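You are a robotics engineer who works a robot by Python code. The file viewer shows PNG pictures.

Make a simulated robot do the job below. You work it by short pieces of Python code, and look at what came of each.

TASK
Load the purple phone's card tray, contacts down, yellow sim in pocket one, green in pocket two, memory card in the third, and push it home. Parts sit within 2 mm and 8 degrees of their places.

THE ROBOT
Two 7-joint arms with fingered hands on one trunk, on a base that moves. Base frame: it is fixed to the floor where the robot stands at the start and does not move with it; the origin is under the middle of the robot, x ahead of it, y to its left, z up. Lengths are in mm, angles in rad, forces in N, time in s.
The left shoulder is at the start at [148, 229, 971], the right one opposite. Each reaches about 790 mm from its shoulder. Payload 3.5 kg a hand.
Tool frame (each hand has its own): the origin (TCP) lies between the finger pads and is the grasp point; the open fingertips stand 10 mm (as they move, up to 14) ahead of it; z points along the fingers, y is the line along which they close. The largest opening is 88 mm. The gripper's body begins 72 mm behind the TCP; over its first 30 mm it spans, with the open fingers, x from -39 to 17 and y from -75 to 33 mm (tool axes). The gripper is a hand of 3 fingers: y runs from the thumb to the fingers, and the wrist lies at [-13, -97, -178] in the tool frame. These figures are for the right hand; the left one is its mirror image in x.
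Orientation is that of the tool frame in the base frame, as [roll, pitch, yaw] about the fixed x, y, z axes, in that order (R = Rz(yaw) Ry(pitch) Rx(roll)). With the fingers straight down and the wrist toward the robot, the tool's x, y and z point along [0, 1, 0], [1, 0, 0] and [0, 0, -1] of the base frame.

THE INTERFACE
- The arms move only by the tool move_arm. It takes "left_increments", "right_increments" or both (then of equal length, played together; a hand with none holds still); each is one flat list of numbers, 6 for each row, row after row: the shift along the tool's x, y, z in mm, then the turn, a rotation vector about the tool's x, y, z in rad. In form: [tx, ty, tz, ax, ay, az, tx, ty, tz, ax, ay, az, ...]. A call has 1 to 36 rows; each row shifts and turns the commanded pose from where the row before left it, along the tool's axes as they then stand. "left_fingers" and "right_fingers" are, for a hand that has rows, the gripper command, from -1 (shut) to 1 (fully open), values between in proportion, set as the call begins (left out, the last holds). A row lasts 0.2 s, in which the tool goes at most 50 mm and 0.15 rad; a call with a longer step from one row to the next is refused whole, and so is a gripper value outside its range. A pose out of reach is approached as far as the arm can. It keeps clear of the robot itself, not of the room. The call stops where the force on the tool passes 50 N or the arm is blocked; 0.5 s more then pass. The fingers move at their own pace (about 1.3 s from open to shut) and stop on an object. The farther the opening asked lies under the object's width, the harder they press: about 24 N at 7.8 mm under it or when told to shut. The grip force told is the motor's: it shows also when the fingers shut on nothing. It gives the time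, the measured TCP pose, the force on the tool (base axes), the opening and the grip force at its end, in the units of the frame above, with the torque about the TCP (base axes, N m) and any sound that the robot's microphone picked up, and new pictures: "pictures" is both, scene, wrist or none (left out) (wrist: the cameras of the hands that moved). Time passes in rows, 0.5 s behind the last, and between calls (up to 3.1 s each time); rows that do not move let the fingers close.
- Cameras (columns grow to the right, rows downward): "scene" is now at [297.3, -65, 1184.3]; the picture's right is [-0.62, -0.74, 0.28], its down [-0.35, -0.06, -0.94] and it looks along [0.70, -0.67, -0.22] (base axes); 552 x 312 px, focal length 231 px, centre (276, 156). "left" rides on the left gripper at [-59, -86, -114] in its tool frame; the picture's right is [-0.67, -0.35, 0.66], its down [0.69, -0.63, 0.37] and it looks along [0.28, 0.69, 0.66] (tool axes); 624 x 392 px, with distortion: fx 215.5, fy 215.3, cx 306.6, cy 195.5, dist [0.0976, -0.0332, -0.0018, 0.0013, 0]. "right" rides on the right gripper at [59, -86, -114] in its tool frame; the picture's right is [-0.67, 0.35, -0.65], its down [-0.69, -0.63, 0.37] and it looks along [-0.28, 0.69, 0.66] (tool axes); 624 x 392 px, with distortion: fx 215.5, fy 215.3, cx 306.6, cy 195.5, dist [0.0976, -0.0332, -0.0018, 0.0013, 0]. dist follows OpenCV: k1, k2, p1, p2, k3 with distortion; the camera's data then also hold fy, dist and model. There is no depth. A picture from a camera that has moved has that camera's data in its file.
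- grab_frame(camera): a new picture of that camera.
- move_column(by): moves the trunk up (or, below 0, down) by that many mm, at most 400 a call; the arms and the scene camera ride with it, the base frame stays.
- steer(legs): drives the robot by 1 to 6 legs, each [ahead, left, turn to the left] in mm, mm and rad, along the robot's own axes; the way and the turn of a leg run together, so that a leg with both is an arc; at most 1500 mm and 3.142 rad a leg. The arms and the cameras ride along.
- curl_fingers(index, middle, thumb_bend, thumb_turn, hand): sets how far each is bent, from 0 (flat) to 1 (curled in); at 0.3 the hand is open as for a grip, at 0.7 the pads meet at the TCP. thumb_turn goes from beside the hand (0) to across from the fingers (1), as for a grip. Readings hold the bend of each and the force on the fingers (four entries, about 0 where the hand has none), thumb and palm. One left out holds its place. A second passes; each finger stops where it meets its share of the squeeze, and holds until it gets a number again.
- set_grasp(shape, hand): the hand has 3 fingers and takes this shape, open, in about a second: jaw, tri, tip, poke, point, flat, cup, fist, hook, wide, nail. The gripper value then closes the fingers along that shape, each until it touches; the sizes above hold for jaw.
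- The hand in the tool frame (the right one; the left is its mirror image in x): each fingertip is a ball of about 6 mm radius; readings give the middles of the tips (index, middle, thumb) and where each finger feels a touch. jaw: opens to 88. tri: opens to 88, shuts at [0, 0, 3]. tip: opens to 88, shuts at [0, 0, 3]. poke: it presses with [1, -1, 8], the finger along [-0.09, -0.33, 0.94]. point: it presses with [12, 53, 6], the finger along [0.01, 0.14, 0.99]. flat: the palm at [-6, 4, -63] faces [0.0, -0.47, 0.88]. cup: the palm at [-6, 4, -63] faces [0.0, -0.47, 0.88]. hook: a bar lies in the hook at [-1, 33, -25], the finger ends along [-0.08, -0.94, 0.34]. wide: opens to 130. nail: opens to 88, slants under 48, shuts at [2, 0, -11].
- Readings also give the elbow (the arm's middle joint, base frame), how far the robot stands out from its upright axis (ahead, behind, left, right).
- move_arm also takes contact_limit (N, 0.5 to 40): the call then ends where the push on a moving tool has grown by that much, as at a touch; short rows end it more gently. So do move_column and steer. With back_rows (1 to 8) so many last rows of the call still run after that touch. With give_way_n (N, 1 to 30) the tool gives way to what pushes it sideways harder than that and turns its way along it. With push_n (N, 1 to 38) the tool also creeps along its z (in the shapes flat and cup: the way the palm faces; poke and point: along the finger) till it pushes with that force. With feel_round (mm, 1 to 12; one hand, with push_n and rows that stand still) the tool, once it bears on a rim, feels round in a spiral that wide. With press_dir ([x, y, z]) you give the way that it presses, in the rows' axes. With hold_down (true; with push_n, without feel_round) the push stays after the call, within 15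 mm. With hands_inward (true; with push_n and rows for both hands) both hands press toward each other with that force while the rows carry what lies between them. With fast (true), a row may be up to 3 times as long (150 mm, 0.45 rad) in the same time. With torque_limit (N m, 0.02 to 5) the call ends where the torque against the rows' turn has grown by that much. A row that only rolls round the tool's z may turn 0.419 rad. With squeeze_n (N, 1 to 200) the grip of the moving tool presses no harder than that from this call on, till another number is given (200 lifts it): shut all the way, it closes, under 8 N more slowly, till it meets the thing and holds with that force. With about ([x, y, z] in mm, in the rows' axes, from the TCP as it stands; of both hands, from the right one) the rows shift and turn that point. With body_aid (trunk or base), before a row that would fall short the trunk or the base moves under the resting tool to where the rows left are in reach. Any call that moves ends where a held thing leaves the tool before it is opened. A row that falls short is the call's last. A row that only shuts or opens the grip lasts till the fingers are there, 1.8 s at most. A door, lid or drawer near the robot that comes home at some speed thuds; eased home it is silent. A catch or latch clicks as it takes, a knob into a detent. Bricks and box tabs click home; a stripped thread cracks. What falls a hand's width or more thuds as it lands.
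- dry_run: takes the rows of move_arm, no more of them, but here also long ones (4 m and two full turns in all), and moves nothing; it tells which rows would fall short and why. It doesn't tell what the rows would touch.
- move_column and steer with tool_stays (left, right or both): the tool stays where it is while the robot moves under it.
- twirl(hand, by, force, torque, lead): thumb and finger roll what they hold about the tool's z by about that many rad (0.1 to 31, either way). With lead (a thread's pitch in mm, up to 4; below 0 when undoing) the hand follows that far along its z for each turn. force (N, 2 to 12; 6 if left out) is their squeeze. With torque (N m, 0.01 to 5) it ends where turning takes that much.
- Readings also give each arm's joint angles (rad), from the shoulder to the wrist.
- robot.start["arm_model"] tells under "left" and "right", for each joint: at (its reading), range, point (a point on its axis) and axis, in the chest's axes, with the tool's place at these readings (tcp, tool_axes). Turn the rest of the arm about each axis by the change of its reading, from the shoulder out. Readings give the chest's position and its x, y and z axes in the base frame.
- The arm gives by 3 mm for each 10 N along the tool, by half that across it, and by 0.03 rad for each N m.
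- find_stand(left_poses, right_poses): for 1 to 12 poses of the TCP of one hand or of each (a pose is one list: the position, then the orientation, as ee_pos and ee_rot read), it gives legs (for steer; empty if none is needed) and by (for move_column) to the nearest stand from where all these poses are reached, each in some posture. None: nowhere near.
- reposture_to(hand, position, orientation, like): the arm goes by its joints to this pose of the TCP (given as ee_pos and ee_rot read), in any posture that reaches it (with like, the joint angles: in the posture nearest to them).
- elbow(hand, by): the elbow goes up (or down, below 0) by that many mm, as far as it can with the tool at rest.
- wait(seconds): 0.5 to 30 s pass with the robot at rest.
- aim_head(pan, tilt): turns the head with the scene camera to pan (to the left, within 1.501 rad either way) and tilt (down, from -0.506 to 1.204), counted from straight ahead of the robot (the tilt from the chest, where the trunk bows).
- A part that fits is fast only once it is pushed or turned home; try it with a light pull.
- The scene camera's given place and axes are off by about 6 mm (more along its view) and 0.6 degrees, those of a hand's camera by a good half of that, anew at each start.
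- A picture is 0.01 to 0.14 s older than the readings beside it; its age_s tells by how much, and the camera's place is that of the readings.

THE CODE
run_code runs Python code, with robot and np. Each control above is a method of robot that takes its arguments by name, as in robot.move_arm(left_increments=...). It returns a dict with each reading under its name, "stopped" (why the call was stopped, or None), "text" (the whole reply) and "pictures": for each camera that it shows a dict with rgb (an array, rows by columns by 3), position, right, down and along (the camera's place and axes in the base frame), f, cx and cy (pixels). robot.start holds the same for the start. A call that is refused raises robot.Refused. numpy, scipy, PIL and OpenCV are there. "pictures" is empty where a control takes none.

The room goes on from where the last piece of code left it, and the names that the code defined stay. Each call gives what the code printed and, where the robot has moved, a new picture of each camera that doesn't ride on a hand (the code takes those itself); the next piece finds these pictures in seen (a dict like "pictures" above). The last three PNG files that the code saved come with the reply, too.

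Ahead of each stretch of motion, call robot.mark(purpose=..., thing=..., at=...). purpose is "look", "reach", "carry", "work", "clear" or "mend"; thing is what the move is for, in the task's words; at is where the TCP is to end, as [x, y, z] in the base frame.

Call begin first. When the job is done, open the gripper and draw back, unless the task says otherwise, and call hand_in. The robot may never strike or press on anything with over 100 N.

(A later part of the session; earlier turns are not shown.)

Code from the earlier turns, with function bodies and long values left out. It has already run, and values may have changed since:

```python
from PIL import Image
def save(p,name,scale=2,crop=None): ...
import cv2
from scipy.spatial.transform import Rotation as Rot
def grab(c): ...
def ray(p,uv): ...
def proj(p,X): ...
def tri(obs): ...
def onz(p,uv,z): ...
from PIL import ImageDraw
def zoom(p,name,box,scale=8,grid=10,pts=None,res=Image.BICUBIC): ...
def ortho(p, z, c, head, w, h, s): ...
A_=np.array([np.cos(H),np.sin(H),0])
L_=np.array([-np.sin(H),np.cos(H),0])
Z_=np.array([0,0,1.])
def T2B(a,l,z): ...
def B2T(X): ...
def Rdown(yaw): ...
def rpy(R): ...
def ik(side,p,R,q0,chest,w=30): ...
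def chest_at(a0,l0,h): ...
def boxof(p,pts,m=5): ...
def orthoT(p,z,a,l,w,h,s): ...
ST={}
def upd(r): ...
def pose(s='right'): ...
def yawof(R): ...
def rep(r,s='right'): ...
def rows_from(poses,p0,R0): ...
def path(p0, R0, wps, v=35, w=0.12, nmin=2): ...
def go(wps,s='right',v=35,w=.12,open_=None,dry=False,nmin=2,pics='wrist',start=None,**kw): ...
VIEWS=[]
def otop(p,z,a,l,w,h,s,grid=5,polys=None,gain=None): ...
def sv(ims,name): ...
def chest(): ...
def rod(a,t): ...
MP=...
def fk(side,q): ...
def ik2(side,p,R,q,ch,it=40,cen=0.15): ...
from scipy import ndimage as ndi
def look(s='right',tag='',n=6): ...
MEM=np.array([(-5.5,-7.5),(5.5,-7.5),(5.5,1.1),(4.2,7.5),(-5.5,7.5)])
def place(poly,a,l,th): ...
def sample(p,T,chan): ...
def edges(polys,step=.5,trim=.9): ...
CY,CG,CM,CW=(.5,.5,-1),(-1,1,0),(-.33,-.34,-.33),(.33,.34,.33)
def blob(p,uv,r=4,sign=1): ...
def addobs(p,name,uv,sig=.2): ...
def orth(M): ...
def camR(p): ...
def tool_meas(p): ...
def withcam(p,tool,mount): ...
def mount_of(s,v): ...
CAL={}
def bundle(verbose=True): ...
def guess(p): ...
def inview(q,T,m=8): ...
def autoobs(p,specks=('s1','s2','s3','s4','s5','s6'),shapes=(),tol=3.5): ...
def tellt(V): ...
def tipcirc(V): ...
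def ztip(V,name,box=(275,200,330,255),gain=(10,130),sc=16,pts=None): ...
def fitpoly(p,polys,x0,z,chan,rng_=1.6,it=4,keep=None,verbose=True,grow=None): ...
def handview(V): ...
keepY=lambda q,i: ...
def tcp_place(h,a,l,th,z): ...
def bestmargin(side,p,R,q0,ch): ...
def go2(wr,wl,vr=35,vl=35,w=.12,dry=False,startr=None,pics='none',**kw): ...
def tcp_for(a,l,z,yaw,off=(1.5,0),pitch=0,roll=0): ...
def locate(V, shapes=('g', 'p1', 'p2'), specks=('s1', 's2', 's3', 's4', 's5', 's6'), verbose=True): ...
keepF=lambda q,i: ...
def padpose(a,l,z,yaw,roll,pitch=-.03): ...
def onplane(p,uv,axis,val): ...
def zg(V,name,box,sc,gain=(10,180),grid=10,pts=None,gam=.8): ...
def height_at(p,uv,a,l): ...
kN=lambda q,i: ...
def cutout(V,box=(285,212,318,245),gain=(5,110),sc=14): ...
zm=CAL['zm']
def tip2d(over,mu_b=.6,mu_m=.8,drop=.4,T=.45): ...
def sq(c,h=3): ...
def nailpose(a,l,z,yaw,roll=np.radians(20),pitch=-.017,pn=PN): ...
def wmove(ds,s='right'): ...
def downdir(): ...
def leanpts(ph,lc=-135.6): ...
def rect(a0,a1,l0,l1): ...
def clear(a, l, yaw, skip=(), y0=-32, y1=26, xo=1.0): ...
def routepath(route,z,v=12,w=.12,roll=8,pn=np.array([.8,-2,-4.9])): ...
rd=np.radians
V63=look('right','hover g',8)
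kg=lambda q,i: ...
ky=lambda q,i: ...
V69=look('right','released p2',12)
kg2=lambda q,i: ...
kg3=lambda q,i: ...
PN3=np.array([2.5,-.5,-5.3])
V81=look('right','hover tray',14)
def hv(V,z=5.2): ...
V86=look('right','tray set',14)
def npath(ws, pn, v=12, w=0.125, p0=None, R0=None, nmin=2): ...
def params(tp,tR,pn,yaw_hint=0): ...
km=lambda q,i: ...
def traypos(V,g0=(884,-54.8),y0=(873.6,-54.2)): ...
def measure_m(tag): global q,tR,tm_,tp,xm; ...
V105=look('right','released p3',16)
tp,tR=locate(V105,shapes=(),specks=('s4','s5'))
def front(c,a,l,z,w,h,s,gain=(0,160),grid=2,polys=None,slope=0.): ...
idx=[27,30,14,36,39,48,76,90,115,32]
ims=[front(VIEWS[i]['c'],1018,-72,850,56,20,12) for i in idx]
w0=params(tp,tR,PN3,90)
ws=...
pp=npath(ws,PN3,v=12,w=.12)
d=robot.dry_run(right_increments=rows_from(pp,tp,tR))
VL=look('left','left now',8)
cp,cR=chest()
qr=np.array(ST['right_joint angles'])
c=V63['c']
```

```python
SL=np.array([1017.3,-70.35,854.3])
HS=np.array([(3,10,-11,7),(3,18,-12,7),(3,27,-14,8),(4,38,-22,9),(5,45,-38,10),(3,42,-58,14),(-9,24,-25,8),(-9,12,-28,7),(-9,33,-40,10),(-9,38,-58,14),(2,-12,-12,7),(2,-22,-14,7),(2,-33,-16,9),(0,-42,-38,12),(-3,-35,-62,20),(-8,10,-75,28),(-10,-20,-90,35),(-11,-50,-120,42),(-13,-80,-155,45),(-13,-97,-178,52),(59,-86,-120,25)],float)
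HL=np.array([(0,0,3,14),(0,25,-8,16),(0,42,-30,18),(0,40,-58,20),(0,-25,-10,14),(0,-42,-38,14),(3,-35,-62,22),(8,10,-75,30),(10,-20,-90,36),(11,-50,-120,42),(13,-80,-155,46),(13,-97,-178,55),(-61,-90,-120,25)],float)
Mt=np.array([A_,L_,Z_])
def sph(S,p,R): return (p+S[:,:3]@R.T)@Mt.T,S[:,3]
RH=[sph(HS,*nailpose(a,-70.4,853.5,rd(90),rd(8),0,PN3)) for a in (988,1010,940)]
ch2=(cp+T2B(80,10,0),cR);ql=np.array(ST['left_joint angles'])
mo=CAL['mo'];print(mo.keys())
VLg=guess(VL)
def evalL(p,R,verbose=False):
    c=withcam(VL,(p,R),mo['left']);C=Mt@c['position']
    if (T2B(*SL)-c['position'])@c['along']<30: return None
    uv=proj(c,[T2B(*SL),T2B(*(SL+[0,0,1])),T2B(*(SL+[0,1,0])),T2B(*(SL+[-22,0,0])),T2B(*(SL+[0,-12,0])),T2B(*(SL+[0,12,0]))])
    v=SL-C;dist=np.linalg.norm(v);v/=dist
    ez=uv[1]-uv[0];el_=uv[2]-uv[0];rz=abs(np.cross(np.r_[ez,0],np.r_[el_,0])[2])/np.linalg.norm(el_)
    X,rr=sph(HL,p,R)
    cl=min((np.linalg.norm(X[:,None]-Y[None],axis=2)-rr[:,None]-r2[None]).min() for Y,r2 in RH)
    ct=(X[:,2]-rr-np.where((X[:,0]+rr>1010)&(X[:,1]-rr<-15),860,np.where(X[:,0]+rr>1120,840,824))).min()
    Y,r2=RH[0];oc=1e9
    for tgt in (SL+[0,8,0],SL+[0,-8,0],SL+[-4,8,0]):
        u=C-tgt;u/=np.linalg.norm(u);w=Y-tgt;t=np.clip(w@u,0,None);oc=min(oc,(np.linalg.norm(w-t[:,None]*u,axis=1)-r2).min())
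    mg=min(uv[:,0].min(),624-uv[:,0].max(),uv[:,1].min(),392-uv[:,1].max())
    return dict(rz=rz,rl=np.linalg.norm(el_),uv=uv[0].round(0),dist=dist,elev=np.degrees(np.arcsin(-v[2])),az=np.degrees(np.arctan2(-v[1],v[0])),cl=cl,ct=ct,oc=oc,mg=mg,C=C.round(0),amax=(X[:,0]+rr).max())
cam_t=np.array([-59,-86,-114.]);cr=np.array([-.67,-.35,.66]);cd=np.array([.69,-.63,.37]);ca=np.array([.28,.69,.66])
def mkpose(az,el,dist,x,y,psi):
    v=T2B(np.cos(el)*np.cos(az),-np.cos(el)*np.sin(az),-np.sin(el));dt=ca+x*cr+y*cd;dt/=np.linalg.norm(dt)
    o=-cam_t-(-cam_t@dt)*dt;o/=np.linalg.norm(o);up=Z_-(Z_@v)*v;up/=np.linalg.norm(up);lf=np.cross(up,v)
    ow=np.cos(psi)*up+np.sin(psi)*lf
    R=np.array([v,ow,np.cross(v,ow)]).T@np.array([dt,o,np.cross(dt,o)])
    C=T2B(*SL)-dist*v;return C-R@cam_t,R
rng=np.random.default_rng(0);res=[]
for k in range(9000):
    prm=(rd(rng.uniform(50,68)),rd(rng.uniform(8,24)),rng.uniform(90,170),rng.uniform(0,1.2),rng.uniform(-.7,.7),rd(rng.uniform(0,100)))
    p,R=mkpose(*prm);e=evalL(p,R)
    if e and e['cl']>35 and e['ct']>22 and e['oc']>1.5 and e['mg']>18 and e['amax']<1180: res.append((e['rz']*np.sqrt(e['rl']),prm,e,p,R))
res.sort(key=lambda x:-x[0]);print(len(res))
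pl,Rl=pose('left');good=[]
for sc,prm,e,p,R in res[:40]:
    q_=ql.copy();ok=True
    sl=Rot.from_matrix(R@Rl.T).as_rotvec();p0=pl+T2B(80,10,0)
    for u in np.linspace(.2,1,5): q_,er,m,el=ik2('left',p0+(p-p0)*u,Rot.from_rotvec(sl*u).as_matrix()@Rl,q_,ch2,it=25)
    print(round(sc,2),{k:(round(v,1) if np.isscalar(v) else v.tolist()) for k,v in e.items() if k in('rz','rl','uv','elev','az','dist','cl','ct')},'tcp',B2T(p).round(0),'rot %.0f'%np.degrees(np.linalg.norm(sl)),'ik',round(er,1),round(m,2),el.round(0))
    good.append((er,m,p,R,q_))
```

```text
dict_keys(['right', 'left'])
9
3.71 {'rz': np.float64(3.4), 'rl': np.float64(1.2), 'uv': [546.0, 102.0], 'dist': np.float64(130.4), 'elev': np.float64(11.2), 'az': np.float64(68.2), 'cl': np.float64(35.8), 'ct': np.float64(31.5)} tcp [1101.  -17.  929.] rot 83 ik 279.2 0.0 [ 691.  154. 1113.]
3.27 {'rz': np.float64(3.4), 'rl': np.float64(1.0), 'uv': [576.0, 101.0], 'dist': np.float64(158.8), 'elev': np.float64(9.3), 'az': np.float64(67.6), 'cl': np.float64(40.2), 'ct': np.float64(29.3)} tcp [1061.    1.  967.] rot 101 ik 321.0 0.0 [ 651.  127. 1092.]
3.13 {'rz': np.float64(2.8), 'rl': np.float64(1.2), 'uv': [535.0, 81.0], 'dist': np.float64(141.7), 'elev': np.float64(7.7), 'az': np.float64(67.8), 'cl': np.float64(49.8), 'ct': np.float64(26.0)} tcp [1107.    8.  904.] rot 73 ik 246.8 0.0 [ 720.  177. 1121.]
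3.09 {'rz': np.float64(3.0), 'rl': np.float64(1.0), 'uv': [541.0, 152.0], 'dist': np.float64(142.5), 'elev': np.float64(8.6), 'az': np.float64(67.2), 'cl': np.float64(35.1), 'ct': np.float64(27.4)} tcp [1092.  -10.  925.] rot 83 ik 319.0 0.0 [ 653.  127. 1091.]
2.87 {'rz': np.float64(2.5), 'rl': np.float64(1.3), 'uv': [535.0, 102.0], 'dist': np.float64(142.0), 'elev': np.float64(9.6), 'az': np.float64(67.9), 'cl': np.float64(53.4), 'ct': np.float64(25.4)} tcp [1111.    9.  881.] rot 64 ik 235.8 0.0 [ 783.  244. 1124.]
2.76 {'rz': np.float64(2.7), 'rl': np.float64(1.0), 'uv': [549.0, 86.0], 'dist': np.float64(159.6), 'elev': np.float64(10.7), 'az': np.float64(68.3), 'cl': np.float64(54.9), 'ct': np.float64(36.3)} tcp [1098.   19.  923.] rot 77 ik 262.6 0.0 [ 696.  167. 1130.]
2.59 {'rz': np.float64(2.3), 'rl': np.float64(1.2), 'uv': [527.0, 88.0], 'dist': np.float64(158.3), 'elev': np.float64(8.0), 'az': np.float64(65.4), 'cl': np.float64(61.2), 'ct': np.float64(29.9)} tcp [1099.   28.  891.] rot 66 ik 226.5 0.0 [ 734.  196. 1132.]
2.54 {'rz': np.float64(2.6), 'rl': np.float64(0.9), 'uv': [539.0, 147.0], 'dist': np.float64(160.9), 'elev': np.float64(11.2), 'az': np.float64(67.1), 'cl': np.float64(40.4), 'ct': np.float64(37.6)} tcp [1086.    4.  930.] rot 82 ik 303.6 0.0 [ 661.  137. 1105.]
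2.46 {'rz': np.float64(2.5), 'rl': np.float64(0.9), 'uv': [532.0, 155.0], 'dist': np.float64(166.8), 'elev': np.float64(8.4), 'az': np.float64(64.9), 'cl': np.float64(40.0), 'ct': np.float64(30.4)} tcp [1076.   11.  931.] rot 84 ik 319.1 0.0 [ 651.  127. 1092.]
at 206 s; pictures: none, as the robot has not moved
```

```python
res=[]
for k in range(16000):
    prm=(rd(rng.uniform(62,78)),rd(rng.uniform(6,26)),rng.uniform(100,175),rng.uniform(-.1,1.2),rng.uniform(-.72,.7),rd(rng.uniform(20,110)))
    p,R=mkpose(*prm);e=evalL(p,R)
    if e and e['cl']>30 and e['ct']>18 and e['oc']>1.0 and e['mg']>18 and e['amax']<1180: res.append((e['rz']*np.sqrt(e['rl']),prm,e,p,R))
res.sort(key=lambda x:-x[0]);print(len(res))
rg=MP['left'][5];good=[]
seeds=[np.array(s) for s in ([1.6,1.0,-.9,1.2,-.5,.5,-1],[2.0,.8,-1.2,1.2,1.1,-1.5,.7],[1.2,.5,-.3,1.2,0,-.5,0],[2.2,.8,-1.4,1.2,-1.8,1.4,-2.0],[1.5,1.,-1.,1.2,2.2,1.2,1.])]
for sc,prm,e,p,R in res[:45]:
    out=[]
    for s_ in [ql]+seeds:
        q_,er,m,el=ik2('left',p,R,s_,ch2,it=45);out.append((er>2,-m,q_,el,er))
    b=min(out,key=lambda x:x[:2])
    print(round(sc,2),'rz %.1f rl %.1f el %.0f az %.0f d %.0f cl %.0f ct %.0f'%tuple(e[k] for k in('rz','rl','elev','az','dist','cl','ct')),e['uv'],B2T(p).round(0),'| own %.0f'%out[0][4],'best %.0f'%b[4],round(-b[1],2),b[2].round(2),b[3].round(0))
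    good.append((sc,b,p,R,e))
```

```text
152
3.73 rz 3.3 rl 1.3 el 6 az 68 d 124 cl 38 ct 19 [539. 120.] [1107.  -15.  909.] | own 284 best 0 0.8 [ 1.49  0.39 -0.84  1.39 -0.32 -0.45  1.32] [844. 387. 842.]
3.61 rz 3.7 rl 1.0 el 10 az 72 d 137 cl 31 ct 28 [578.  99.] [1079.  -21.  961.] | own 332 best 0 0.83 [ 1.52  0.43 -0.83  1.47 -0.55 -0.26  1.04] [849. 395. 852.]
3.37 rz 2.9 rl 1.3 el 6 az 64 d 139 cl 42 ct 21 [526.  83.] [1098.    7.  913.] | own 236 best 0 0.92 [ 1.59  0.52 -1.02  1.54 -0.16 -0.75  1.36] [857. 410. 876.]
3.22 rz 3.2 rl 1.0 el 12 az 67 d 149 cl 34 ct 36 [542.  85.] [1081.   -7.  952.] | own 300 best 0 0.94 [ 1.66  0.55 -1.03  1.57 -0.19 -0.61  1.08] [862. 413. 898.]
3.19 rz 3.3 rl 0.9 el 9 az 67 d 161 cl 36 ct 29 [573. 122.] [1056.   -2.  968.] | own 325 best 0 0.89 [ 1.51  0.53 -0.89  1.63 -0.56 -0.4   1.13] [850. 423. 858.]
3.15 rz 3.2 rl 1.0 el 11 az 68 d 158 cl 36 ct 35 [574. 104.] [1058.   -9.  973.] | own 335 best 0 0.9 [ 1.57  0.54 -0.94  1.61 -0.48 -0.41  1.05] [856. 421. 876.]
3.14 rz 2.8 rl 1.3 el 5 az 64 d 129 cl 32 ct 19 [505. 136.] [1098.  -15.  904.] | own 279 best 0 0.82 [ 1.51  0.42 -0.88  1.43 -0.23 -0.49  1.28] [846. 392. 846.]
3.07 rz 2.7 rl 1.3 el 7 az 64 d 147 cl 46 ct 26 [528.  93.] [1096.   13.  910.] | own 235 best 0 0.94 [ 1.58  0.54 -1.    1.57 -0.09 -0.76  1.36] [856. 417. 875.]
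3.06 rz 3.1 rl 1.0 el 10 az 72 d 133 cl 38 ct 30 [532.  92.] [1109.  -17.  918.] | own 65 best 0 0.86 [ 1.6   0.46 -0.92  1.38 -0.04 -0.42  1.01] [857. 393. 876.]
2.96 rz 2.8 rl 1.1 el 6 az 64 d 156 cl 44 ct 23 [526.  79.] [1084.   17.  930.] | own 262 best 0 0.88 [ 1.6   0.58 -1.05  1.64 -0.2  -0.78  1.3 ] [858. 426. 884.]
2.95 rz 3.1 rl 0.9 el 7 az 65 d 162 cl 30 ct 24 [552. 146.] [1052.   -2.  960.] | own 323 best 0 0.88 [ 1.48  0.52 -0.87  1.63 -0.56 -0.37  1.13] [846. 423. 848.]
2.95 rz 3.4 rl 0.8 el 6 az 71 d 165 cl 45 ct 19 [570.  77.] [1046.    6.  976.] | own 326 best 0 0.86 [ 1.48  0.55 -0.89  1.65 -0.91 -0.36  1.25] [846. 431. 851.]
2.92 rz 2.9 rl 1.0 el 13 az 72 d 141 cl 48 ct 36 [545.  81.] [1113.   -3.  912.] | own 72 best 0 0.91 [ 1.64  0.51 -0.97  1.43  0.13 -0.56  1.06] [861. 403. 890.]
2.85 rz 3.1 rl 0.9 el 9 az 69 d 162 cl 31 ct 29 [568. 142.] [1050.   -9.  970.] | own 323 best 0 0.91 [ 1.78  0.68 -1.28  1.6   1.93  0.56 -1.53] [867. 438. 941.]
2.83 rz 3.2 rl 0.8 el 8 az 70 d 161 cl 31 ct 25 [565. 133.] [1051.   -8.  969.] | own 347 best 0 0.93 [ 1.76  0.67 -1.26  1.58  1.86  0.55 -1.49] [866. 437. 934.]
2.76 rz 3.2 rl 0.7 el 5 az 73 d 160 cl 48 ct 20 [571.  99.] [1085.   11.  947.] | own 330 best 0 0.86 [ 1.79  0.68 -1.34  1.54  2.    0.68 -1.4 ] [867. 438. 940.]
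2.75 rz 3.1 rl 0.8 el 10 az 75 d 149 cl 34 ct 31 [569.  94.] [1075.  -17.  966.] | own 85 best 0 0.89 [ 1.82  0.64 -1.3   1.49  1.97  0.51 -1.49] [869. 422. 946.]
2.72 rz 2.8 rl 0.9 el 10 az 66 d 159 cl 32 ct 33 [538. 154.] [1073.   -4.  944.] | own 80 best 0 0.91 [ 1.51  0.51 -0.87  1.57 -0.24 -0.39  1.07] [850. 418. 857.]
2.72 rz 3.0 rl 0.8 el 11 az 73 d 146 cl 34 ct 33 [551. 150.] [1093.  -17.  935.] | own 0 best 0 0.84 [ 1.52  0.44 -0.81  1.4  -0.1  -0.19  0.91] [849. 398. 853.]
2.72 rz 2.7 rl 1.0 el 9 az 68 d 149 cl 42 ct 23 [540. 177.] [1095.   -5.  914.] | own 3 best 0 0.82 [ 1.43  0.42 -0.75  1.44 -0.14 -0.31  1.17] [838. 401. 829.]
2.71 rz 3.2 rl 0.7 el 7 az 72 d 167 cl 45 ct 25 [567.  79.] [1056.    6.  973.] | own 338 best 0 0.89 [ 1.48  0.54 -0.86  1.62 -0.73 -0.31  1.11] [847. 429. 852.]
2.69 rz 2.9 rl 0.9 el 10 az 68 d 162 cl 32 ct 32 [539. 100.] [1054.   -8.  969.] | own 339 best 0 0.88 [ 1.6   0.58 -0.99  1.63 -0.42 -0.43  0.98] [859. 426. 887.]
2.65 rz 2.9 rl 0.8 el 11 az 72 d 158 cl 35 ct 35 [562. 117.] [1072.  -10.  962.] | own 74 best 0 0.91 [ 1.54  0.51 -0.85  1.53 -0.32 -0.25  0.9 ] [853. 415. 864.]
2.58 rz 2.5 rl 1.1 el 8 az 64 d 159 cl 45 ct 29 [527. 140.] [1086.   13.  914.] | own 278 best 0 0.92 [ 1.49  0.52 -0.9   1.59 -0.15 -0.59  1.32] [847. 424. 851.]
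2.55 rz 2.6 rl 1.0 el 12 az 70 d 144 cl 41 ct 33 [524. 147.] [1102.  -12.  908.] | own 10 best 0 0.87 [ 1.55  0.46 -0.87  1.41  0.11 -0.39  1.04] [853. 401. 863.]
2.52 rz 2.4 rl 1.1 el 11 az 69 d 143 cl 47 ct 28 [503.  86.] [1110.    4.  884.] | own 85 best 0 0.92 [ 1.63  0.52 -1.    1.44  0.3  -0.66  1.12] [861. 406. 889.]
2.51 rz 2.9 rl 0.8 el 8 az 71 d 157 cl 33 ct 26 [532. 117.] [1080.   -3.  943.] | own 75 best 0 0.9 [ 1.51  0.5  -0.85  1.52 -0.3  -0.31  0.99] [849. 416. 855.]
2.5 rz 2.6 rl 1.0 el 13 az 68 d 170 cl 37 ct 41 [549.  86.] [1040.  -10.  982.] | own 357 best 0 0.84 [ 1.47  0.45 -0.75  1.67  0.08 -0.36  0.09] [844. 408. 842.]
2.47 rz 2.6 rl 0.9 el 6 az 64 d 169 cl 35 ct 23 [529. 164.] [1062.    9.  940.] | own 314 best 0 0.88 [ 1.43  0.51 -0.82  1.63 -0.41 -0.4   1.19] [840. 428. 834.]
2.46 rz 3.2 rl 0.6 el 7 az 77 d 153 cl 35 ct 23 [553.  94.] [1077.  -11.  959.] | own 66 best 0 1.03 [ 1.78  0.64 -1.27  1.48  1.84  0.5  -1.36] [868. 427. 936.]
2.43 rz 2.4 rl 1.0 el 10 az 65 d 157 cl 42 ct 34 [512. 127.] [1091.    8.  911.] | own 141 best 0 0.94 [ 1.55  0.54 -0.93  1.56  0.01 -0.59  1.19] [854. 420. 869.]
2.42 rz 3.0 rl 0.6 el 6 az 76 d 151 cl 42 ct 22 [551. 121.] [1098.   -5.  931.] | own 0 best 0 0.92 [ 1.8   0.64 -1.35  1.41  1.94  0.53 -1.06] [868. 423. 940.]
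2.42 rz 2.8 rl 0.8 el 12 az 76 d 140 cl 31 ct 35 [546. 171.] [1097.  -31.  931.] | own 0 best 0 0.97 [ 1.83  0.57 -1.32  1.28  1.76  0.36 -0.68] [870. 401. 943.]
2.42 rz 2.9 rl 0.7 el 10 az 78 d 128 cl 34 ct 24 [540. 163.] [1109.  -41.  916.] | own 0 best 0 0.91 [ 1.84  0.51 -1.35  1.16  1.61  0.35 -0.42] [869. 384. 940.]
2.39 rz 2.6 rl 0.9 el 15 az 73 d 161 cl 48 ct 49 [560.  88.] [1097.    1.  945.] | own 61 best 0 0.96 [ 1.64  0.56 -0.95  1.5   0.05 -0.44  0.9 ] [861. 418. 895.]
2.38 rz 2.8 rl 0.7 el 8 az 70 d 171 cl 34 ct 29 [544. 131.] [1049.   -1.  966.] | own 101 best 0 0.89 [ 1.49  0.54 -0.85  1.62 -0.47 -0.24  0.92] [849. 429. 856.]
2.37 rz 2.4 rl 1.0 el 7 az 67 d 143 cl 34 ct 23 [492. 137.] [1097.  -10.  898.] | own 33 best 0 0.86 [ 1.51  0.46 -0.87  1.44 -0.   -0.42  1.11] [849. 403. 853.]
2.37 rz 2.6 rl 0.8 el 11 az 73 d 152 cl 46 ct 37 [531.  97.] [1106.   -1.  918.] | own 34 best 0 0.92 [ 1.59  0.52 -0.93  1.44  0.1  -0.43  0.96] [858. 412. 880.]
2.36 rz 2.8 rl 0.7 el 7 az 74 d 149 cl 34 ct 23 [530. 141.] [1094.  -12.  927.] | own 0 best 0 0.88 [ 1.82  0.63 -1.36  1.4   1.98  0.49 -1.04] [869. 420. 944.]
2.33 rz 2.9 rl 0.7 el 7 az 73 d 162 cl 36 ct 24 [520.  79.] [1078.    3.  951.] | own 322 best 0 0.94 [ 1.55  0.55 -0.93  1.57 -0.36 -0.38  0.98] [854. 426. 871.]
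2.32 rz 2.2 rl 1.1 el 11 az 69 d 152 cl 61 ct 19 [526. 120.] [1107.   13.  875.] | own 61 best 0 0.92 [ 1.54  0.51 -0.91  1.47  0.26 -0.61  1.27] [852. 416. 863.]
2.31 rz 2.5 rl 0.9 el 9 az 71 d 158 cl 50 ct 31 [524.  97.] [1103.   11.  911.] | own 61 best 0 0.94 [ 1.55  0.53 -0.91  1.5   0.03 -0.49  1.08] [854. 421. 868.]
2.3 rz 2.7 rl 0.7 el 9 az 74 d 152 cl 43 ct 31 [537. 122.] [1103.   -6.  921.] | own 0 best 0 0.88 [ 1.53  0.48 -0.85  1.4   0.01 -0.26  0.92] [852. 407. 860.]
2.29 rz 3.0 rl 0.6 el 7 az 78 d 134 cl 31 ct 22 [516. 117.] [1106.  -30.  918.] | own 0 best 0 0.91 [ 1.81  0.55 -1.31  1.27  1.95  0.35 -0.98] [869. 398. 937.]
2.27 rz 2.6 rl 0.8 el 11 az 72 d 157 cl 33 ct 32 [542. 205.] [1088.  -13.  931.] | own 0 best 0 1.04 [ 1.82  0.63 -1.36  1.38  1.81  0.46 -0.65] [869. 422. 945.]
at 206 s; pictures: none, as the robot has not moved
```

```python
res=[]
for k in range(16000):
    prm=(rd(rng.uniform(64,82)),rd(rng.uniform(12,36)),rng.uniform(100,180),rng.uniform(.3,1.25),rng.uniform(-.74,.3),rd(rng.uniform(80,150)))
    p,R=mkpose(*prm);e=evalL(p,R)
    if e and e['cl']>35 and e['ct']>20 and e['oc']>1.0 and e['mg']>16 and e['amax']<1185: res.append((e['rz']*np.sqrt(e['rl']),prm,e,p,R))
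res.sort(key=lambda x:-x[0]);print(len(res));good=[]
p0=pl+T2B(80,10,0)
for sc,prm,e,p,R in res[:120]:
    q_=ql.copy();sl=Rot.from_matrix(R@Rl.T).as_rotvec();mm=9
    for u in np.linspace(.17,1,6):
        q_,er,m,el=ik2('left',p0+(p-p0)*u,Rot.from_rotvec(sl*u).as_matrix()@Rl,q_,ch2,it=14)
        if er>30: break
    if er<2 and m>.05:
        good.append((sc,q_,p,R,e))
        if len(good)<16: print(round(sc,2),'rz %.1f rl %.1f el %.0f az %.0f d %.0f cl %.0f ct %.0f oc %.0f'%tuple(e[k] for k in('rz','rl','elev','az','dist','cl','ct','oc')),e['uv'],B2T(p).round(0),'rot %.0f'%np.degrees(np.linalg.norm(sl)),round(m,2),q_.round(2),el.round(0))
print(len(good),res[0][0],res[min(119,len(res)-1)][0])
```

```text
30
1.55 rz 1.8 rl 0.7 el 13 az 73 d 168 cl 59 ct 32 oc 3 [504. 148.] [1104.    8.  883.] rot 67 0.09 [ 1.55  0.53 -0.88  1.4  -2.77  0.4  -2.47] [854. 420. 869.]
1.35 rz 1.6 rl 0.7 el 13 az 74 d 175 cl 63 ct 24 oc 3 [496. 140.] [1103.   16.  873.] rot 64 0.12 [ 1.61  0.6  -1.    1.41 -2.74  0.39 -2.31] [859. 432. 891.]
1.31 rz 1.7 rl 0.6 el 12 az 77 d 166 cl 50 ct 25 oc 5 [469.  78.] [1114.    8.  881.] rot 70 0.15 [ 1.81  0.62 -1.23  1.35 -2.71  0.37 -2.45] [869. 419. 946.]
1.3 rz 1.5 rl 0.7 el 17 az 76 d 174 cl 70 ct 25 oc 2 [520. 134.] [1111.   15.  882.] rot 62 0.16 [ 1.74  0.64 -1.14  1.38 -2.7   0.39 -2.24] [866. 430. 928.]
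1.29 rz 1.5 rl 0.7 el 16 az 78 d 170 cl 67 ct 22 oc 3 [526. 165.] [1112.    7.  878.] rot 65 0.21 [ 1.66  0.59 -1.05  1.33 -2.66  0.29 -2.21] [862. 423. 901.]
1.24 rz 1.7 rl 0.5 el 12 az 80 d 168 cl 67 ct 30 oc 6 [533. 150.] [1117.    3.  886.] rot 72 0.27 [ 1.63  0.56 -1.02  1.27 -2.59  0.14 -2.36] [861. 418. 893.]
1.23 rz 1.6 rl 0.6 el 11 az 78 d 165 cl 41 ct 23 oc 5 [446.  71.] [1113.    4.  879.] rot 73 0.18 [ 1.87  0.63 -1.32  1.34 -2.68  0.34 -2.48] [870. 414. 962.]
1.17 rz 1.4 rl 0.7 el 16 az 75 d 175 cl 60 ct 21 oc 2 [492. 179.] [1099.    7.  870.] rot 63 0.24 [ 1.66  0.61 -1.08  1.36 -2.63  0.29 -2.12] [862. 430. 903.]
1.17 rz 1.4 rl 0.7 el 15 az 74 d 176 cl 58 ct 22 oc 2 [468. 112.] [1102.   17.  868.] rot 62 0.26 [ 1.85  0.67 -1.31  1.4  -2.6   0.38 -2.26] [869. 430. 959.]
1.15 rz 1.5 rl 0.6 el 13 az 74 d 175 cl 52 ct 22 oc 3 [468. 149.] [1097.    6.  875.] rot 68 0.25 [ 1.72  0.63 -1.15  1.37 -2.61  0.25 -2.28] [865. 430. 921.]
1.14 rz 1.4 rl 0.7 el 15 az 74 d 174 cl 47 ct 24 oc 2 [461. 136.] [1097.    5.  877.] rot 67 0.27 [ 1.81  0.65 -1.26  1.38 -2.6   0.3  -2.3 ] [869. 427. 948.]
1.14 rz 1.3 rl 0.8 el 21 az 79 d 177 cl 72 ct 37 oc 2 [533. 119.] [1117.   16.  893.] rot 63 0.26 [ 1.86  0.66 -1.28  1.35 -2.61  0.35 -2.27] [869. 425. 963.]
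1.14 rz 1.3 rl 0.7 el 19 az 78 d 175 cl 63 ct 25 oc 2 [528. 194.] [1109.    8.  881.] rot 63 0.25 [ 1.68  0.61 -1.08  1.33 -2.62  0.27 -2.1 ] [864. 427. 909.]
1.12 rz 1.2 rl 0.9 el 24 az 79 d 166 cl 68 ct 28 oc 1 [524. 111.] [1119.    7.  884.] rot 60 0.46 [ 1.97  0.63 -1.41  1.27 -2.41  0.36 -2.34] [870. 406. 989.]
1.08 rz 1.3 rl 0.7 el 19 az 77 d 172 cl 45 ct 25 oc 1 [448.  65.] [1112.   13.  882.] rot 68 0.47 [ 2.09  0.64 -1.56  1.32 -2.39  0.39 -2.53] [ 866.  401. 1021.]
19 2.266236932197236 0.8318305350841144
at 206 s; pictures: none, as the robot has not moved
```

```python
robot.mark(purpose='reach',thing='card tray',at=[float(x) for x in nailpose(889.8,-55.85,zm,rd(89),rd(8),0,PN3)[0]])
w0=params(tp,tR,PN3,90)
pp=npath([w0,(888,-56,840,89,8,0)],PN3,v=5,w=.06)
r=upd(robot.move_arm(right_increments=rows_from(pp,tp,tR),pictures='none'));rep(r)
V106=look('right','before drive',16)
tp,tR=locate(V106,shapes=(),specks=('s4','s5'));print(B2T(tp+tR@PN3))
r=upd(robot.steer(legs=[[79,16,0]],tool_stays='right'));rep(r);print(r['robot x, y, heading'])
V107=look('right','after drive',16)
tp,tR=locate(V107,shapes=(),specks=('s4','s5'));print(B2T(tp+tR@PN3))
Image.fromarray(cv2.resize(V107['rgb'],None,fx=2,fy=2,interpolation=cv2.INTER_CUBIC)).save('a.png')
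sv([otop(V['c'],824.1,888,-55,26,50,18,grid=2,gain=(0,170)) for V in (V106,V107)],'b.png')
```

```text
t 207.3 stop None | T [888.27 -56.44 835.1 ] yaw 1.548 ztool [-0.144, 0.001, -0.99] | F [-1.39 -0.56  0.  ] w 22.9 g 0.1
   tips [[2.7, 17.8, -10.4], [-6.9, -3.0, -39.8], [1.7, -17.1, -11.0]] ff [0.0, 0.1, 0.1, 0.1, 0.1, 0.1] q [1.752, 1.19, -1.147, 1.459, 2.728, -1.646, -0.445]
   >> right joints allow a turn about the tool's z of: [3.316, -0.349]
[('s4', [-1.2, 0.5]), ('s5', [-0.9, 0.2])]
tool [888.8  -55.78 835.15] yaw 88.7 ztool [-0.142, -0.0, -0.99] corr [0.39 0.42 0.12] rms 0.37
[887.07 -56.22 840.75]
t 210.1 stop None | T [887.33 -54.66 835.5 ] yaw 1.549 ztool [-0.144, 0.002, -0.99] | F [-0.82  0.43 -1.2 ] w 22.9 g 0.0
   tips [[2.7, 17.8, -10.4], [-6.9, -3.0, -39.8], [1.7, -17.1, -11.0]] ff [0.0, 0.0, 0.0, 0.1, 0.0, 0.0] q [1.649, 1.426, -1.082, 1.843, 2.697, -1.499, -0.401]
[437.3, 19.0, -0.461]
[('s4', [-1.4, 0.9]), ('s5', [-1.0, 0.2])]
tool [887.33 -54.5  835.1 ] yaw 88.8 ztool [-0.143, 0.001, -0.99] corr [0.38 0.6  0.02] rms 0.46
[885.6  -54.95 840.71]
at 210 s; pictures: scene, a.png, b.png
```

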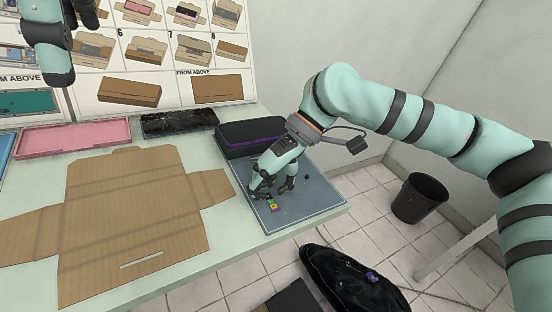

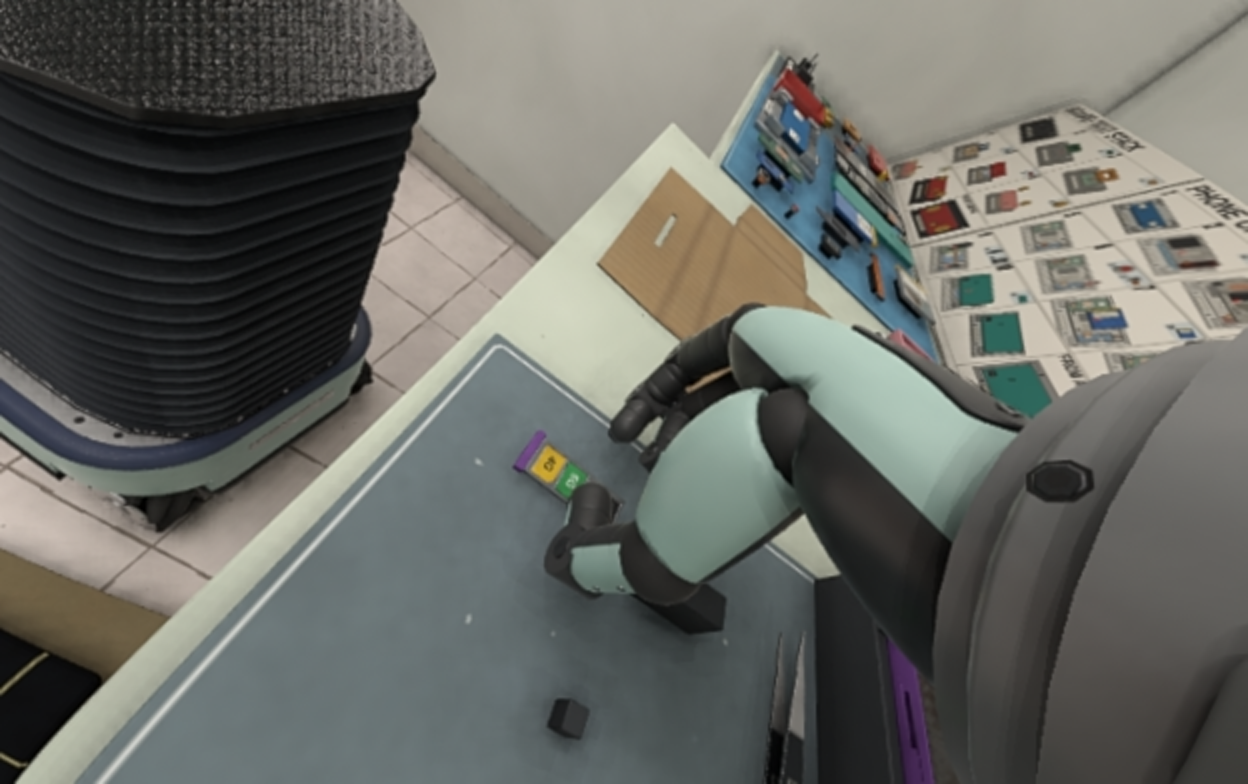

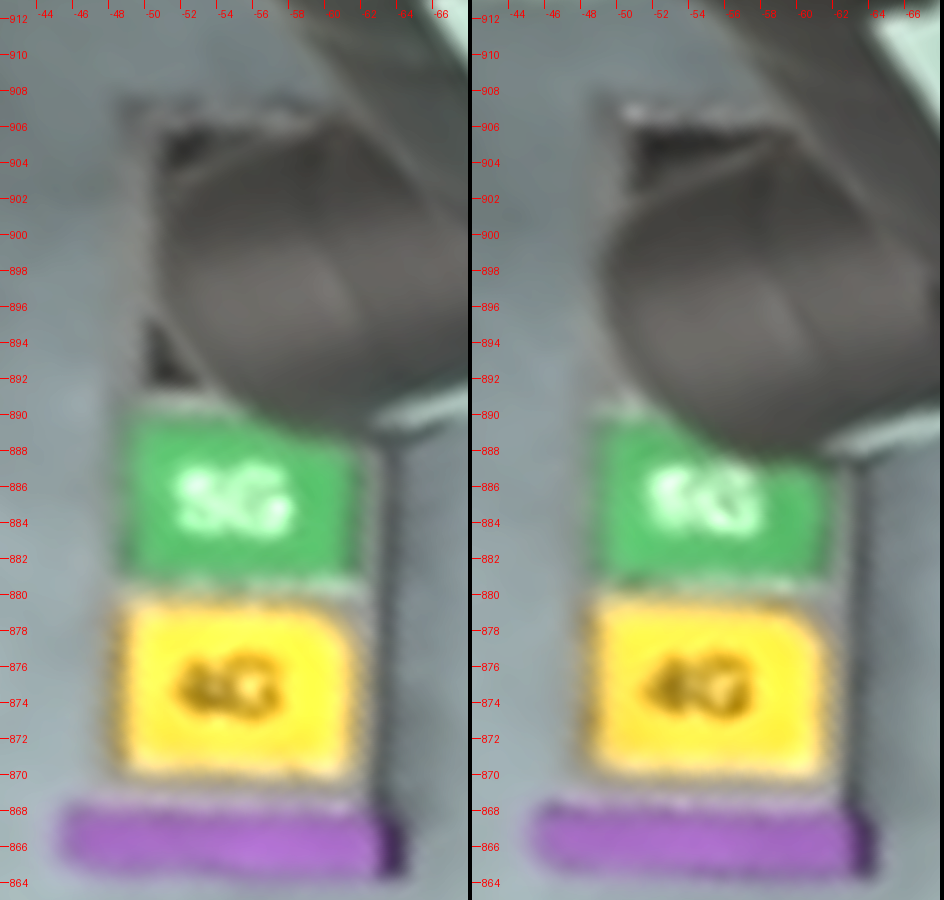

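```python
w0=params(tp,tR,PN3,90)
pp=npath([w0,(889.3,-55.5,832,89.2,8,0),(890,-55.5,826,89.2,8,0)],PN3,v=5,w=.06)
r=upd(robot.move_arm(right_increments=rows_from(pp,tp,tR),pictures='none'));rep(r)
V108=look('right','hover tray2',16)
tp,tR=locate(V108,shapes=(),specks=('s4','s5'));q=B2T(tp+tR@PN3);print(q)
tm_=traypos(V108,g0=(885,-55.4),y0=(874.7,-55.1))
sv([otop(V108['c'],824.1,888,-55,36,50,18,grid=2,gain=(0,170),polys=[place(MEM,*tm_,-.016)])],'b.png')
```

```text
t 211.3 stop None | T [892.29 -55.47 819.6 ] yaw 1.556 ztool [-0.143, 0.001, -0.99] | F [ 0.98 -0.04  0.8 ] w 22.9 g 0.0
   tips [[2.7, 17.8, -10.4], [-6.9, -3.0, -39.8], [1.7, -17.1, -11.0]] ff [0.1, 0.1, 0.0, 0.1, 0.0, 0.1] q [1.62, 1.407, -1.084, 1.829, 2.667, -1.482, -0.433]
   >> right joints allow a turn about the tool's z of: [3.142, -0.349]
[('s4', [-0.1, 1.5]), ('s5', [0.1, 0.7])]
tool [891.83 -54.83 820.04] yaw 89.2 ztool [-0.142, 0.0, -0.99] corr [-0.28  0.54 -0.18] rms 0.43
[890.1  -55.3  825.64]
fit a 874.75 l -55.11 th -1.13 deg grow 0.00  rms 0.09 n 68/68
fit a 885.12 l -55.42 th 0.15 deg grow 0.06  rms 0.10 n 60/60
tray offset [1.3  0.11] -> MEM at [898.6  -55.93]
at 211 s; pictures: scene, b.png
```

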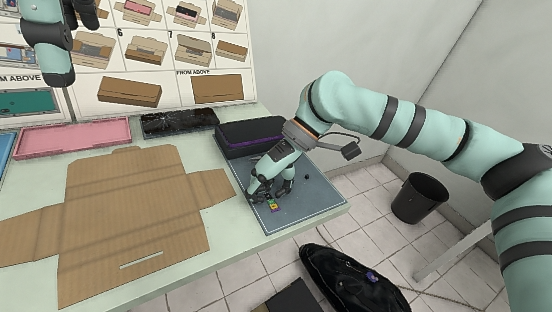

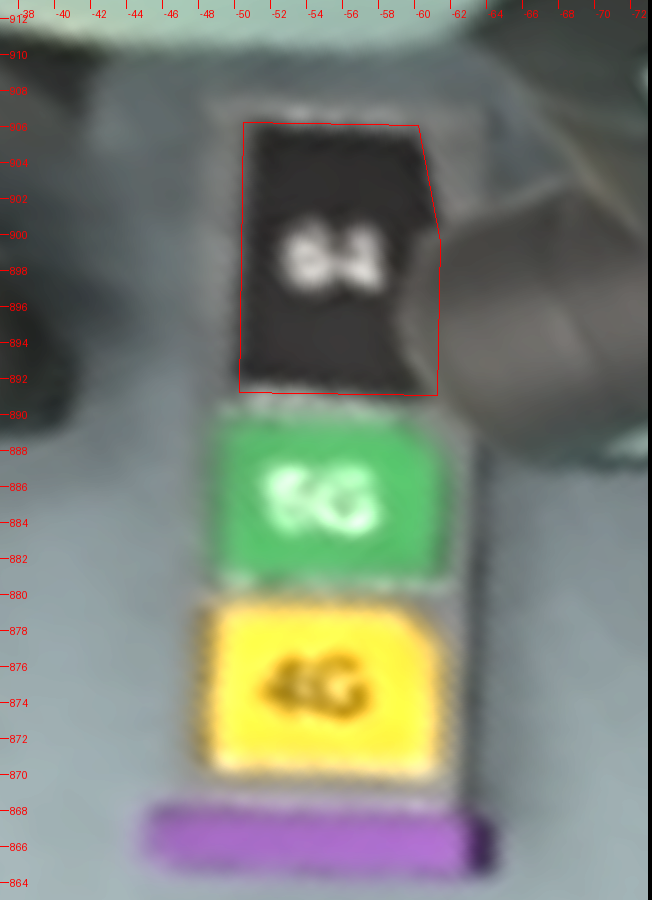

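```python
xm=fitpoly(V108['c'],[MEM],(*tm_,-.02),824.1,CM,keep=lambda q,i:q[0]<3 or q[1]>2,rng_=1.2)
rows=wmove([(.5,0,-1.5),(.3,0,-1.),(0,0,0),(0,0,0),(0,0,0)])
r=upd(robot.move_arm(right_increments=rows,push_n=3.5,press_dir=downdir(),hold_down=True,pictures='none'));rep(r)
ff=ST['right_finger forces']
if ff[0]>.5 and ff[4]>.5:
    r=upd(robot.move_arm(right_increments=[0]*6*8,right_fingers=-1,squeeze_n=4.5,push_n=3.5,press_dir=downdir(),pictures='none'));rep(r)
V109=look('right','tray pinched2',16)
tp,tR=locate(V109,shapes=(),specks=('s4','s5'));print(B2T(tp+tR@PN3))
sv([otop(V['c'],824.1,888,-55,30,50,18,grid=2,gain=(0,170)) for V in (V108,V109)],'b.png')
```

```text
fit a 898.52 l -55.86 th -4.66 deg grow -0.08  rms 0.11 n 68/68
t 212.5 stop None | T [891.74 -55.16 818.1 ] yaw 1.556 ztool [-0.143, 0.001, -0.99] | F [-0.04  0.63  3.  ] w 20.1 g 1.0
   tips [[1.9, 14.9, -11.0], [-6.8, -2.7, -42.2], [2.4, -15.5, -11.2]] ff [2.2, 0.1, 0.1, 0.0, 1.4, 0.1] q [1.613, 1.403, -1.084, 1.826, 2.662, -1.478, -0.438]
   >> right_touch: [[0.8, 14.2, -5.5], -, [-1.9, -13.1, -5.4]]
   >> right joints allow a turn about the tool's z of: [3.142, -0.349]
t 214.3 stop None | T [891.81 -55.34 818.1 ] yaw 1.556 ztool [-0.143, 0.001, -0.99] | F [-0.85 -0.56  2.5 ] w 12.6 g 4.6
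   tips [[1.5, 11.1, -11.6], [-7.3, -3.1, -47.4], [1.4, -13.0, -12.1]] ff [4.1, 0.0, 0.0, 0.0, 5.3, 0.0] q [1.613, 1.401, -1.084, 1.824, 2.662, -1.48, -0.438]
   >> right_touch: [[-0.7, 8.0, -5.9], -, [-0.9, -8.2, -6.7]]
   >> right joints allow a turn about the tool's z of: [3.142, -0.349]
[('s4', [-0.9, 0.3]), ('s5', [-0.6, -0.4])]
tool [892.55 -54.85 817.86] yaw 89.2 ztool [-0.14, -0.0, -0.99] corr [ 0.37  0.31 -0.26] rms 0.43
[890.81 -55.31 823.46]
at 214 s; pictures: scene, b.png
```

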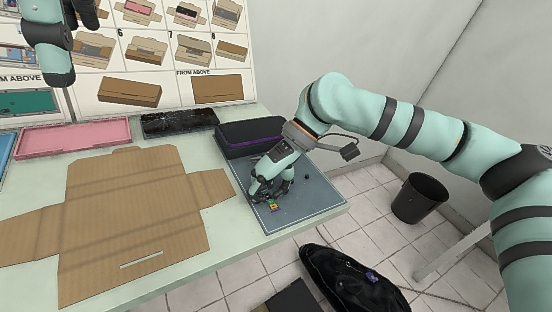

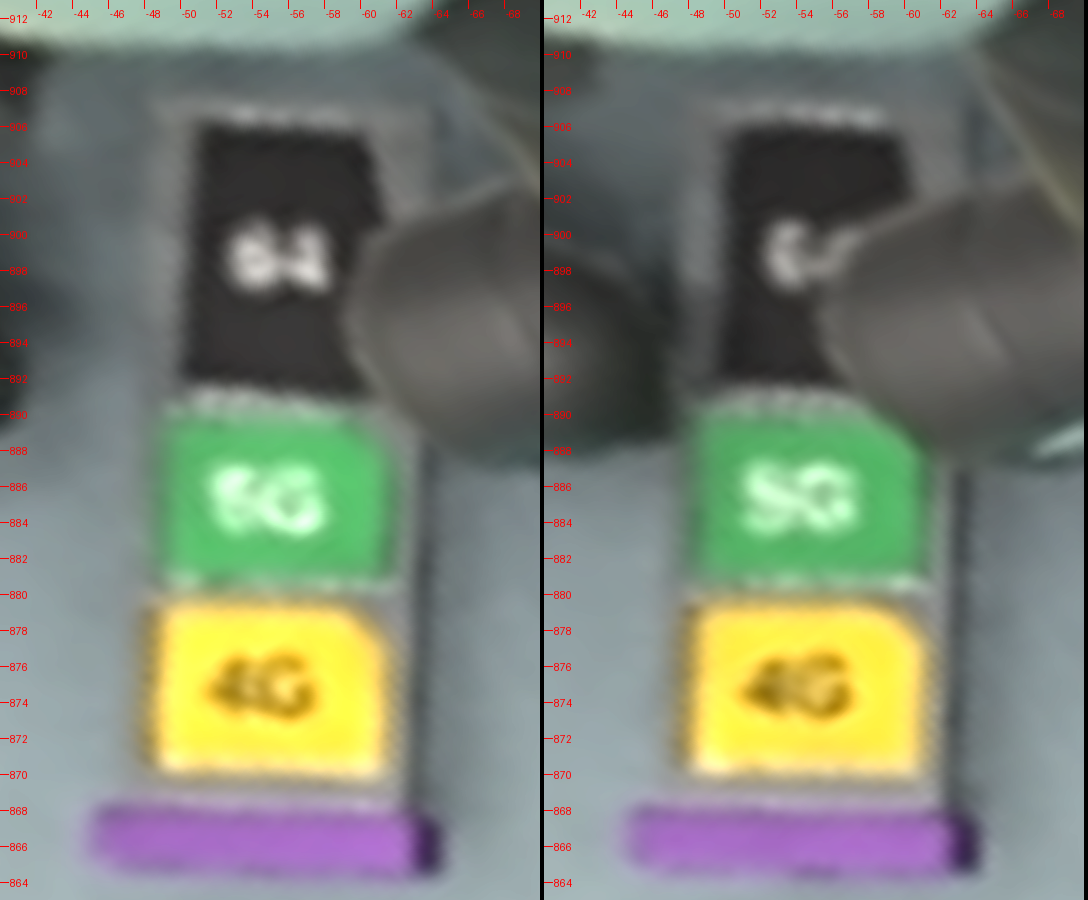

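```python
import PIL.ImageDraw
def prof(c,a0,a1,l0,l1,z=824.05):
    ls=np.arange(l0,l1,-.1);aa=np.arange(a0,a1,.25);LL,AA=np.meshgrid(ls,aa)
    return ls,sample(c,np.c_[AA.ravel(),LL.ravel(),np.full(LL.size,z)],CW).reshape(LL.shape).mean(0)
def edge(ls,I,sgn,lo,hi):
    g=sgn*ndi.gaussian_filter1d(I,2,order=1);m=(ls<hi)&(ls>lo);j=np.where(m)[0][g[m].argmax()];w=np.clip(g[j-5:j+6]-.5*g[j],0,None);return (w*ls[j-5:j+6]).sum()/w.sum()
for V in (V105,V108,V109):
    c=V['c'];E=[edge(*prof(c,a,a+3,-45,-56),-1,-52,-49) for a in (892.2,895.2,899,902)]
    Rr=[edge(*prof(c,a,a+6,-58,-68),-1,-64,-61.8) for a in (870,876,882)]
    print(np.round(E,2),'deg %.1f'%np.degrees(np.polyfit([893.7,896.7,900.5,903.5],E,1)[0]),'| rim',np.round(Rr,2),'deg %.1f'%np.degrees(np.polyfit([873,879,885],Rr,1)[0]),'| card near-left to rim line',round(E[0]-np.polyval(np.polyfit([873,879,885],Rr,1),893.7),2),round(E[0]-Rr[2],2))
# the same for the empty pocket, seen from the same side
for V,da in ((V86,-.7),(V69,20.2),(V81,20.4)):
    c=V['c'];E=[edge(*prof(c,a+da,a+da+3,-45,-56),1,-52,-48.8) for a in (892.2,)]
    Rr=[edge(*prof(c,a+da,a+da+3,-58,-68),-1,-64,-61) for a in (870,)]
    print('empty',np.round(E,2),np.round(Rr,2))
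```

```text
[-50.21 -50.38 -50.59 -50.58] deg -2.3 | rim [-62.78 -63.03 -63.21] deg -2.1 | card near-left to rim line 13.33 13.0
[-50.03 -50.17 -50.48 -50.71] deg -4.1 | rim [-62.57 -62.84 -63.15] deg -2.8 | card near-left to rim line 13.53 13.12
[-49.64 -49.97 -49.92 -49.98] deg -1.6 | rim [-62.14 -62.39 -62.59] deg -2.1 | card near-left to rim line 13.29 12.96
empty [-50.24] [-62.27]
empty [-50.1] [-61.12]
empty [-49.88] [-60.96]
at 214 s; pictures: none, as the robot has not moved
```

```python
robot.mark(purpose='carry',thing='card tray',at=[float(x) for x in nailpose(1009.5,-70.4,853.5,rd(90.6),rd(8),0,PN3)[0]])
r=upd(robot.move_arm(right_increments=wmove([(0,0,2),(0,0,1.7)]+[(0,0,0)]*6),pictures='none'));rep(r)
V110=look('right','tray up',12)
tp,tR=locate(V110,shapes=(),specks=('s4','s5'));print(B2T(tp+tR@PN3))
r=upd(robot.wait(seconds=2));rep(r)
V111=look('right','tray up2',16)
tp,tR=locate(V111,shapes=(),specks=('s4','s5'));print(B2T(tp+tR@PN3))
def inhand(V,ref=V109):
    return withcam(V,ref['c']['tool'],CAL['mo']['right'])
sv([otop(inhand(V),824.1,888,-55,26,50,17,grid=2,gain=(0,170)) for V in (V109,V110,V111)],'b.png')
```

```text
t 216.0 stop None | T [891.96 -55.17 819.2 ] yaw 1.556 ztool [-0.143, 0.001, -0.99] | F [-0.39 -0.37  0.2 ] w 12.3 g 2.9
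   tips [[1.5, 11.1, -11.6], [-7.7, -3.5, -45.4], [1.4, -13.0, -12.1]] ff [2.5, 0.1, 0.1, 0.0, 2.2, 0.0] q [1.618, 1.405, -1.082, 1.827, 2.667, -1.484, -0.433]
   >> right_touch: [[-0.8, 6.8, -5.6], -, [-0.8, -7.8, -5.5]]
   >> right joints allow a turn about the tool's z of: [3.142, -0.349]
[('s4', [-0.8, 1.4]), ('s5', [-0.5, 1.0])]
tool [892.46 -54.7  819.5 ] yaw 89.2 ztool [-0.142, 0.0, -0.99] corr [-0.08  0.59  0.23] rms 0.38
[890.73 -55.17 825.1 ]
t 218.0 stop None | T [891.96 -55.17 819.1 ] yaw 1.556 ztool [-0.143, 0.001, -0.99] | F [-0.09  0.5   1.  ] w 12.3 g 2.9
   tips [[1.5, 11.1, -11.6], [-7.7, -3.5, -45.4], [1.4, -13.0, -12.1]] ff [2.5, 0.0, 0.0, 0.0, 2.1, 0.0] q [1.618, 1.405, -1.082, 1.827, 2.667, -1.484, -0.433]
   >> right_touch: [[-0.8, 6.5, -6.0], -, [-1.4, -8.7, -5.4]]
[('s4', [-0.8, 1.5]), ('s5', [-0.6, 1.1])]
tool [892.47 -54.71 819.43] yaw 89.2 ztool [-0.142, 0.0, -0.99] corr [-0.08  0.63  0.26] rms 0.40
[890.74 -55.18 825.03]
at 218 s; pictures: scene, b.png
```

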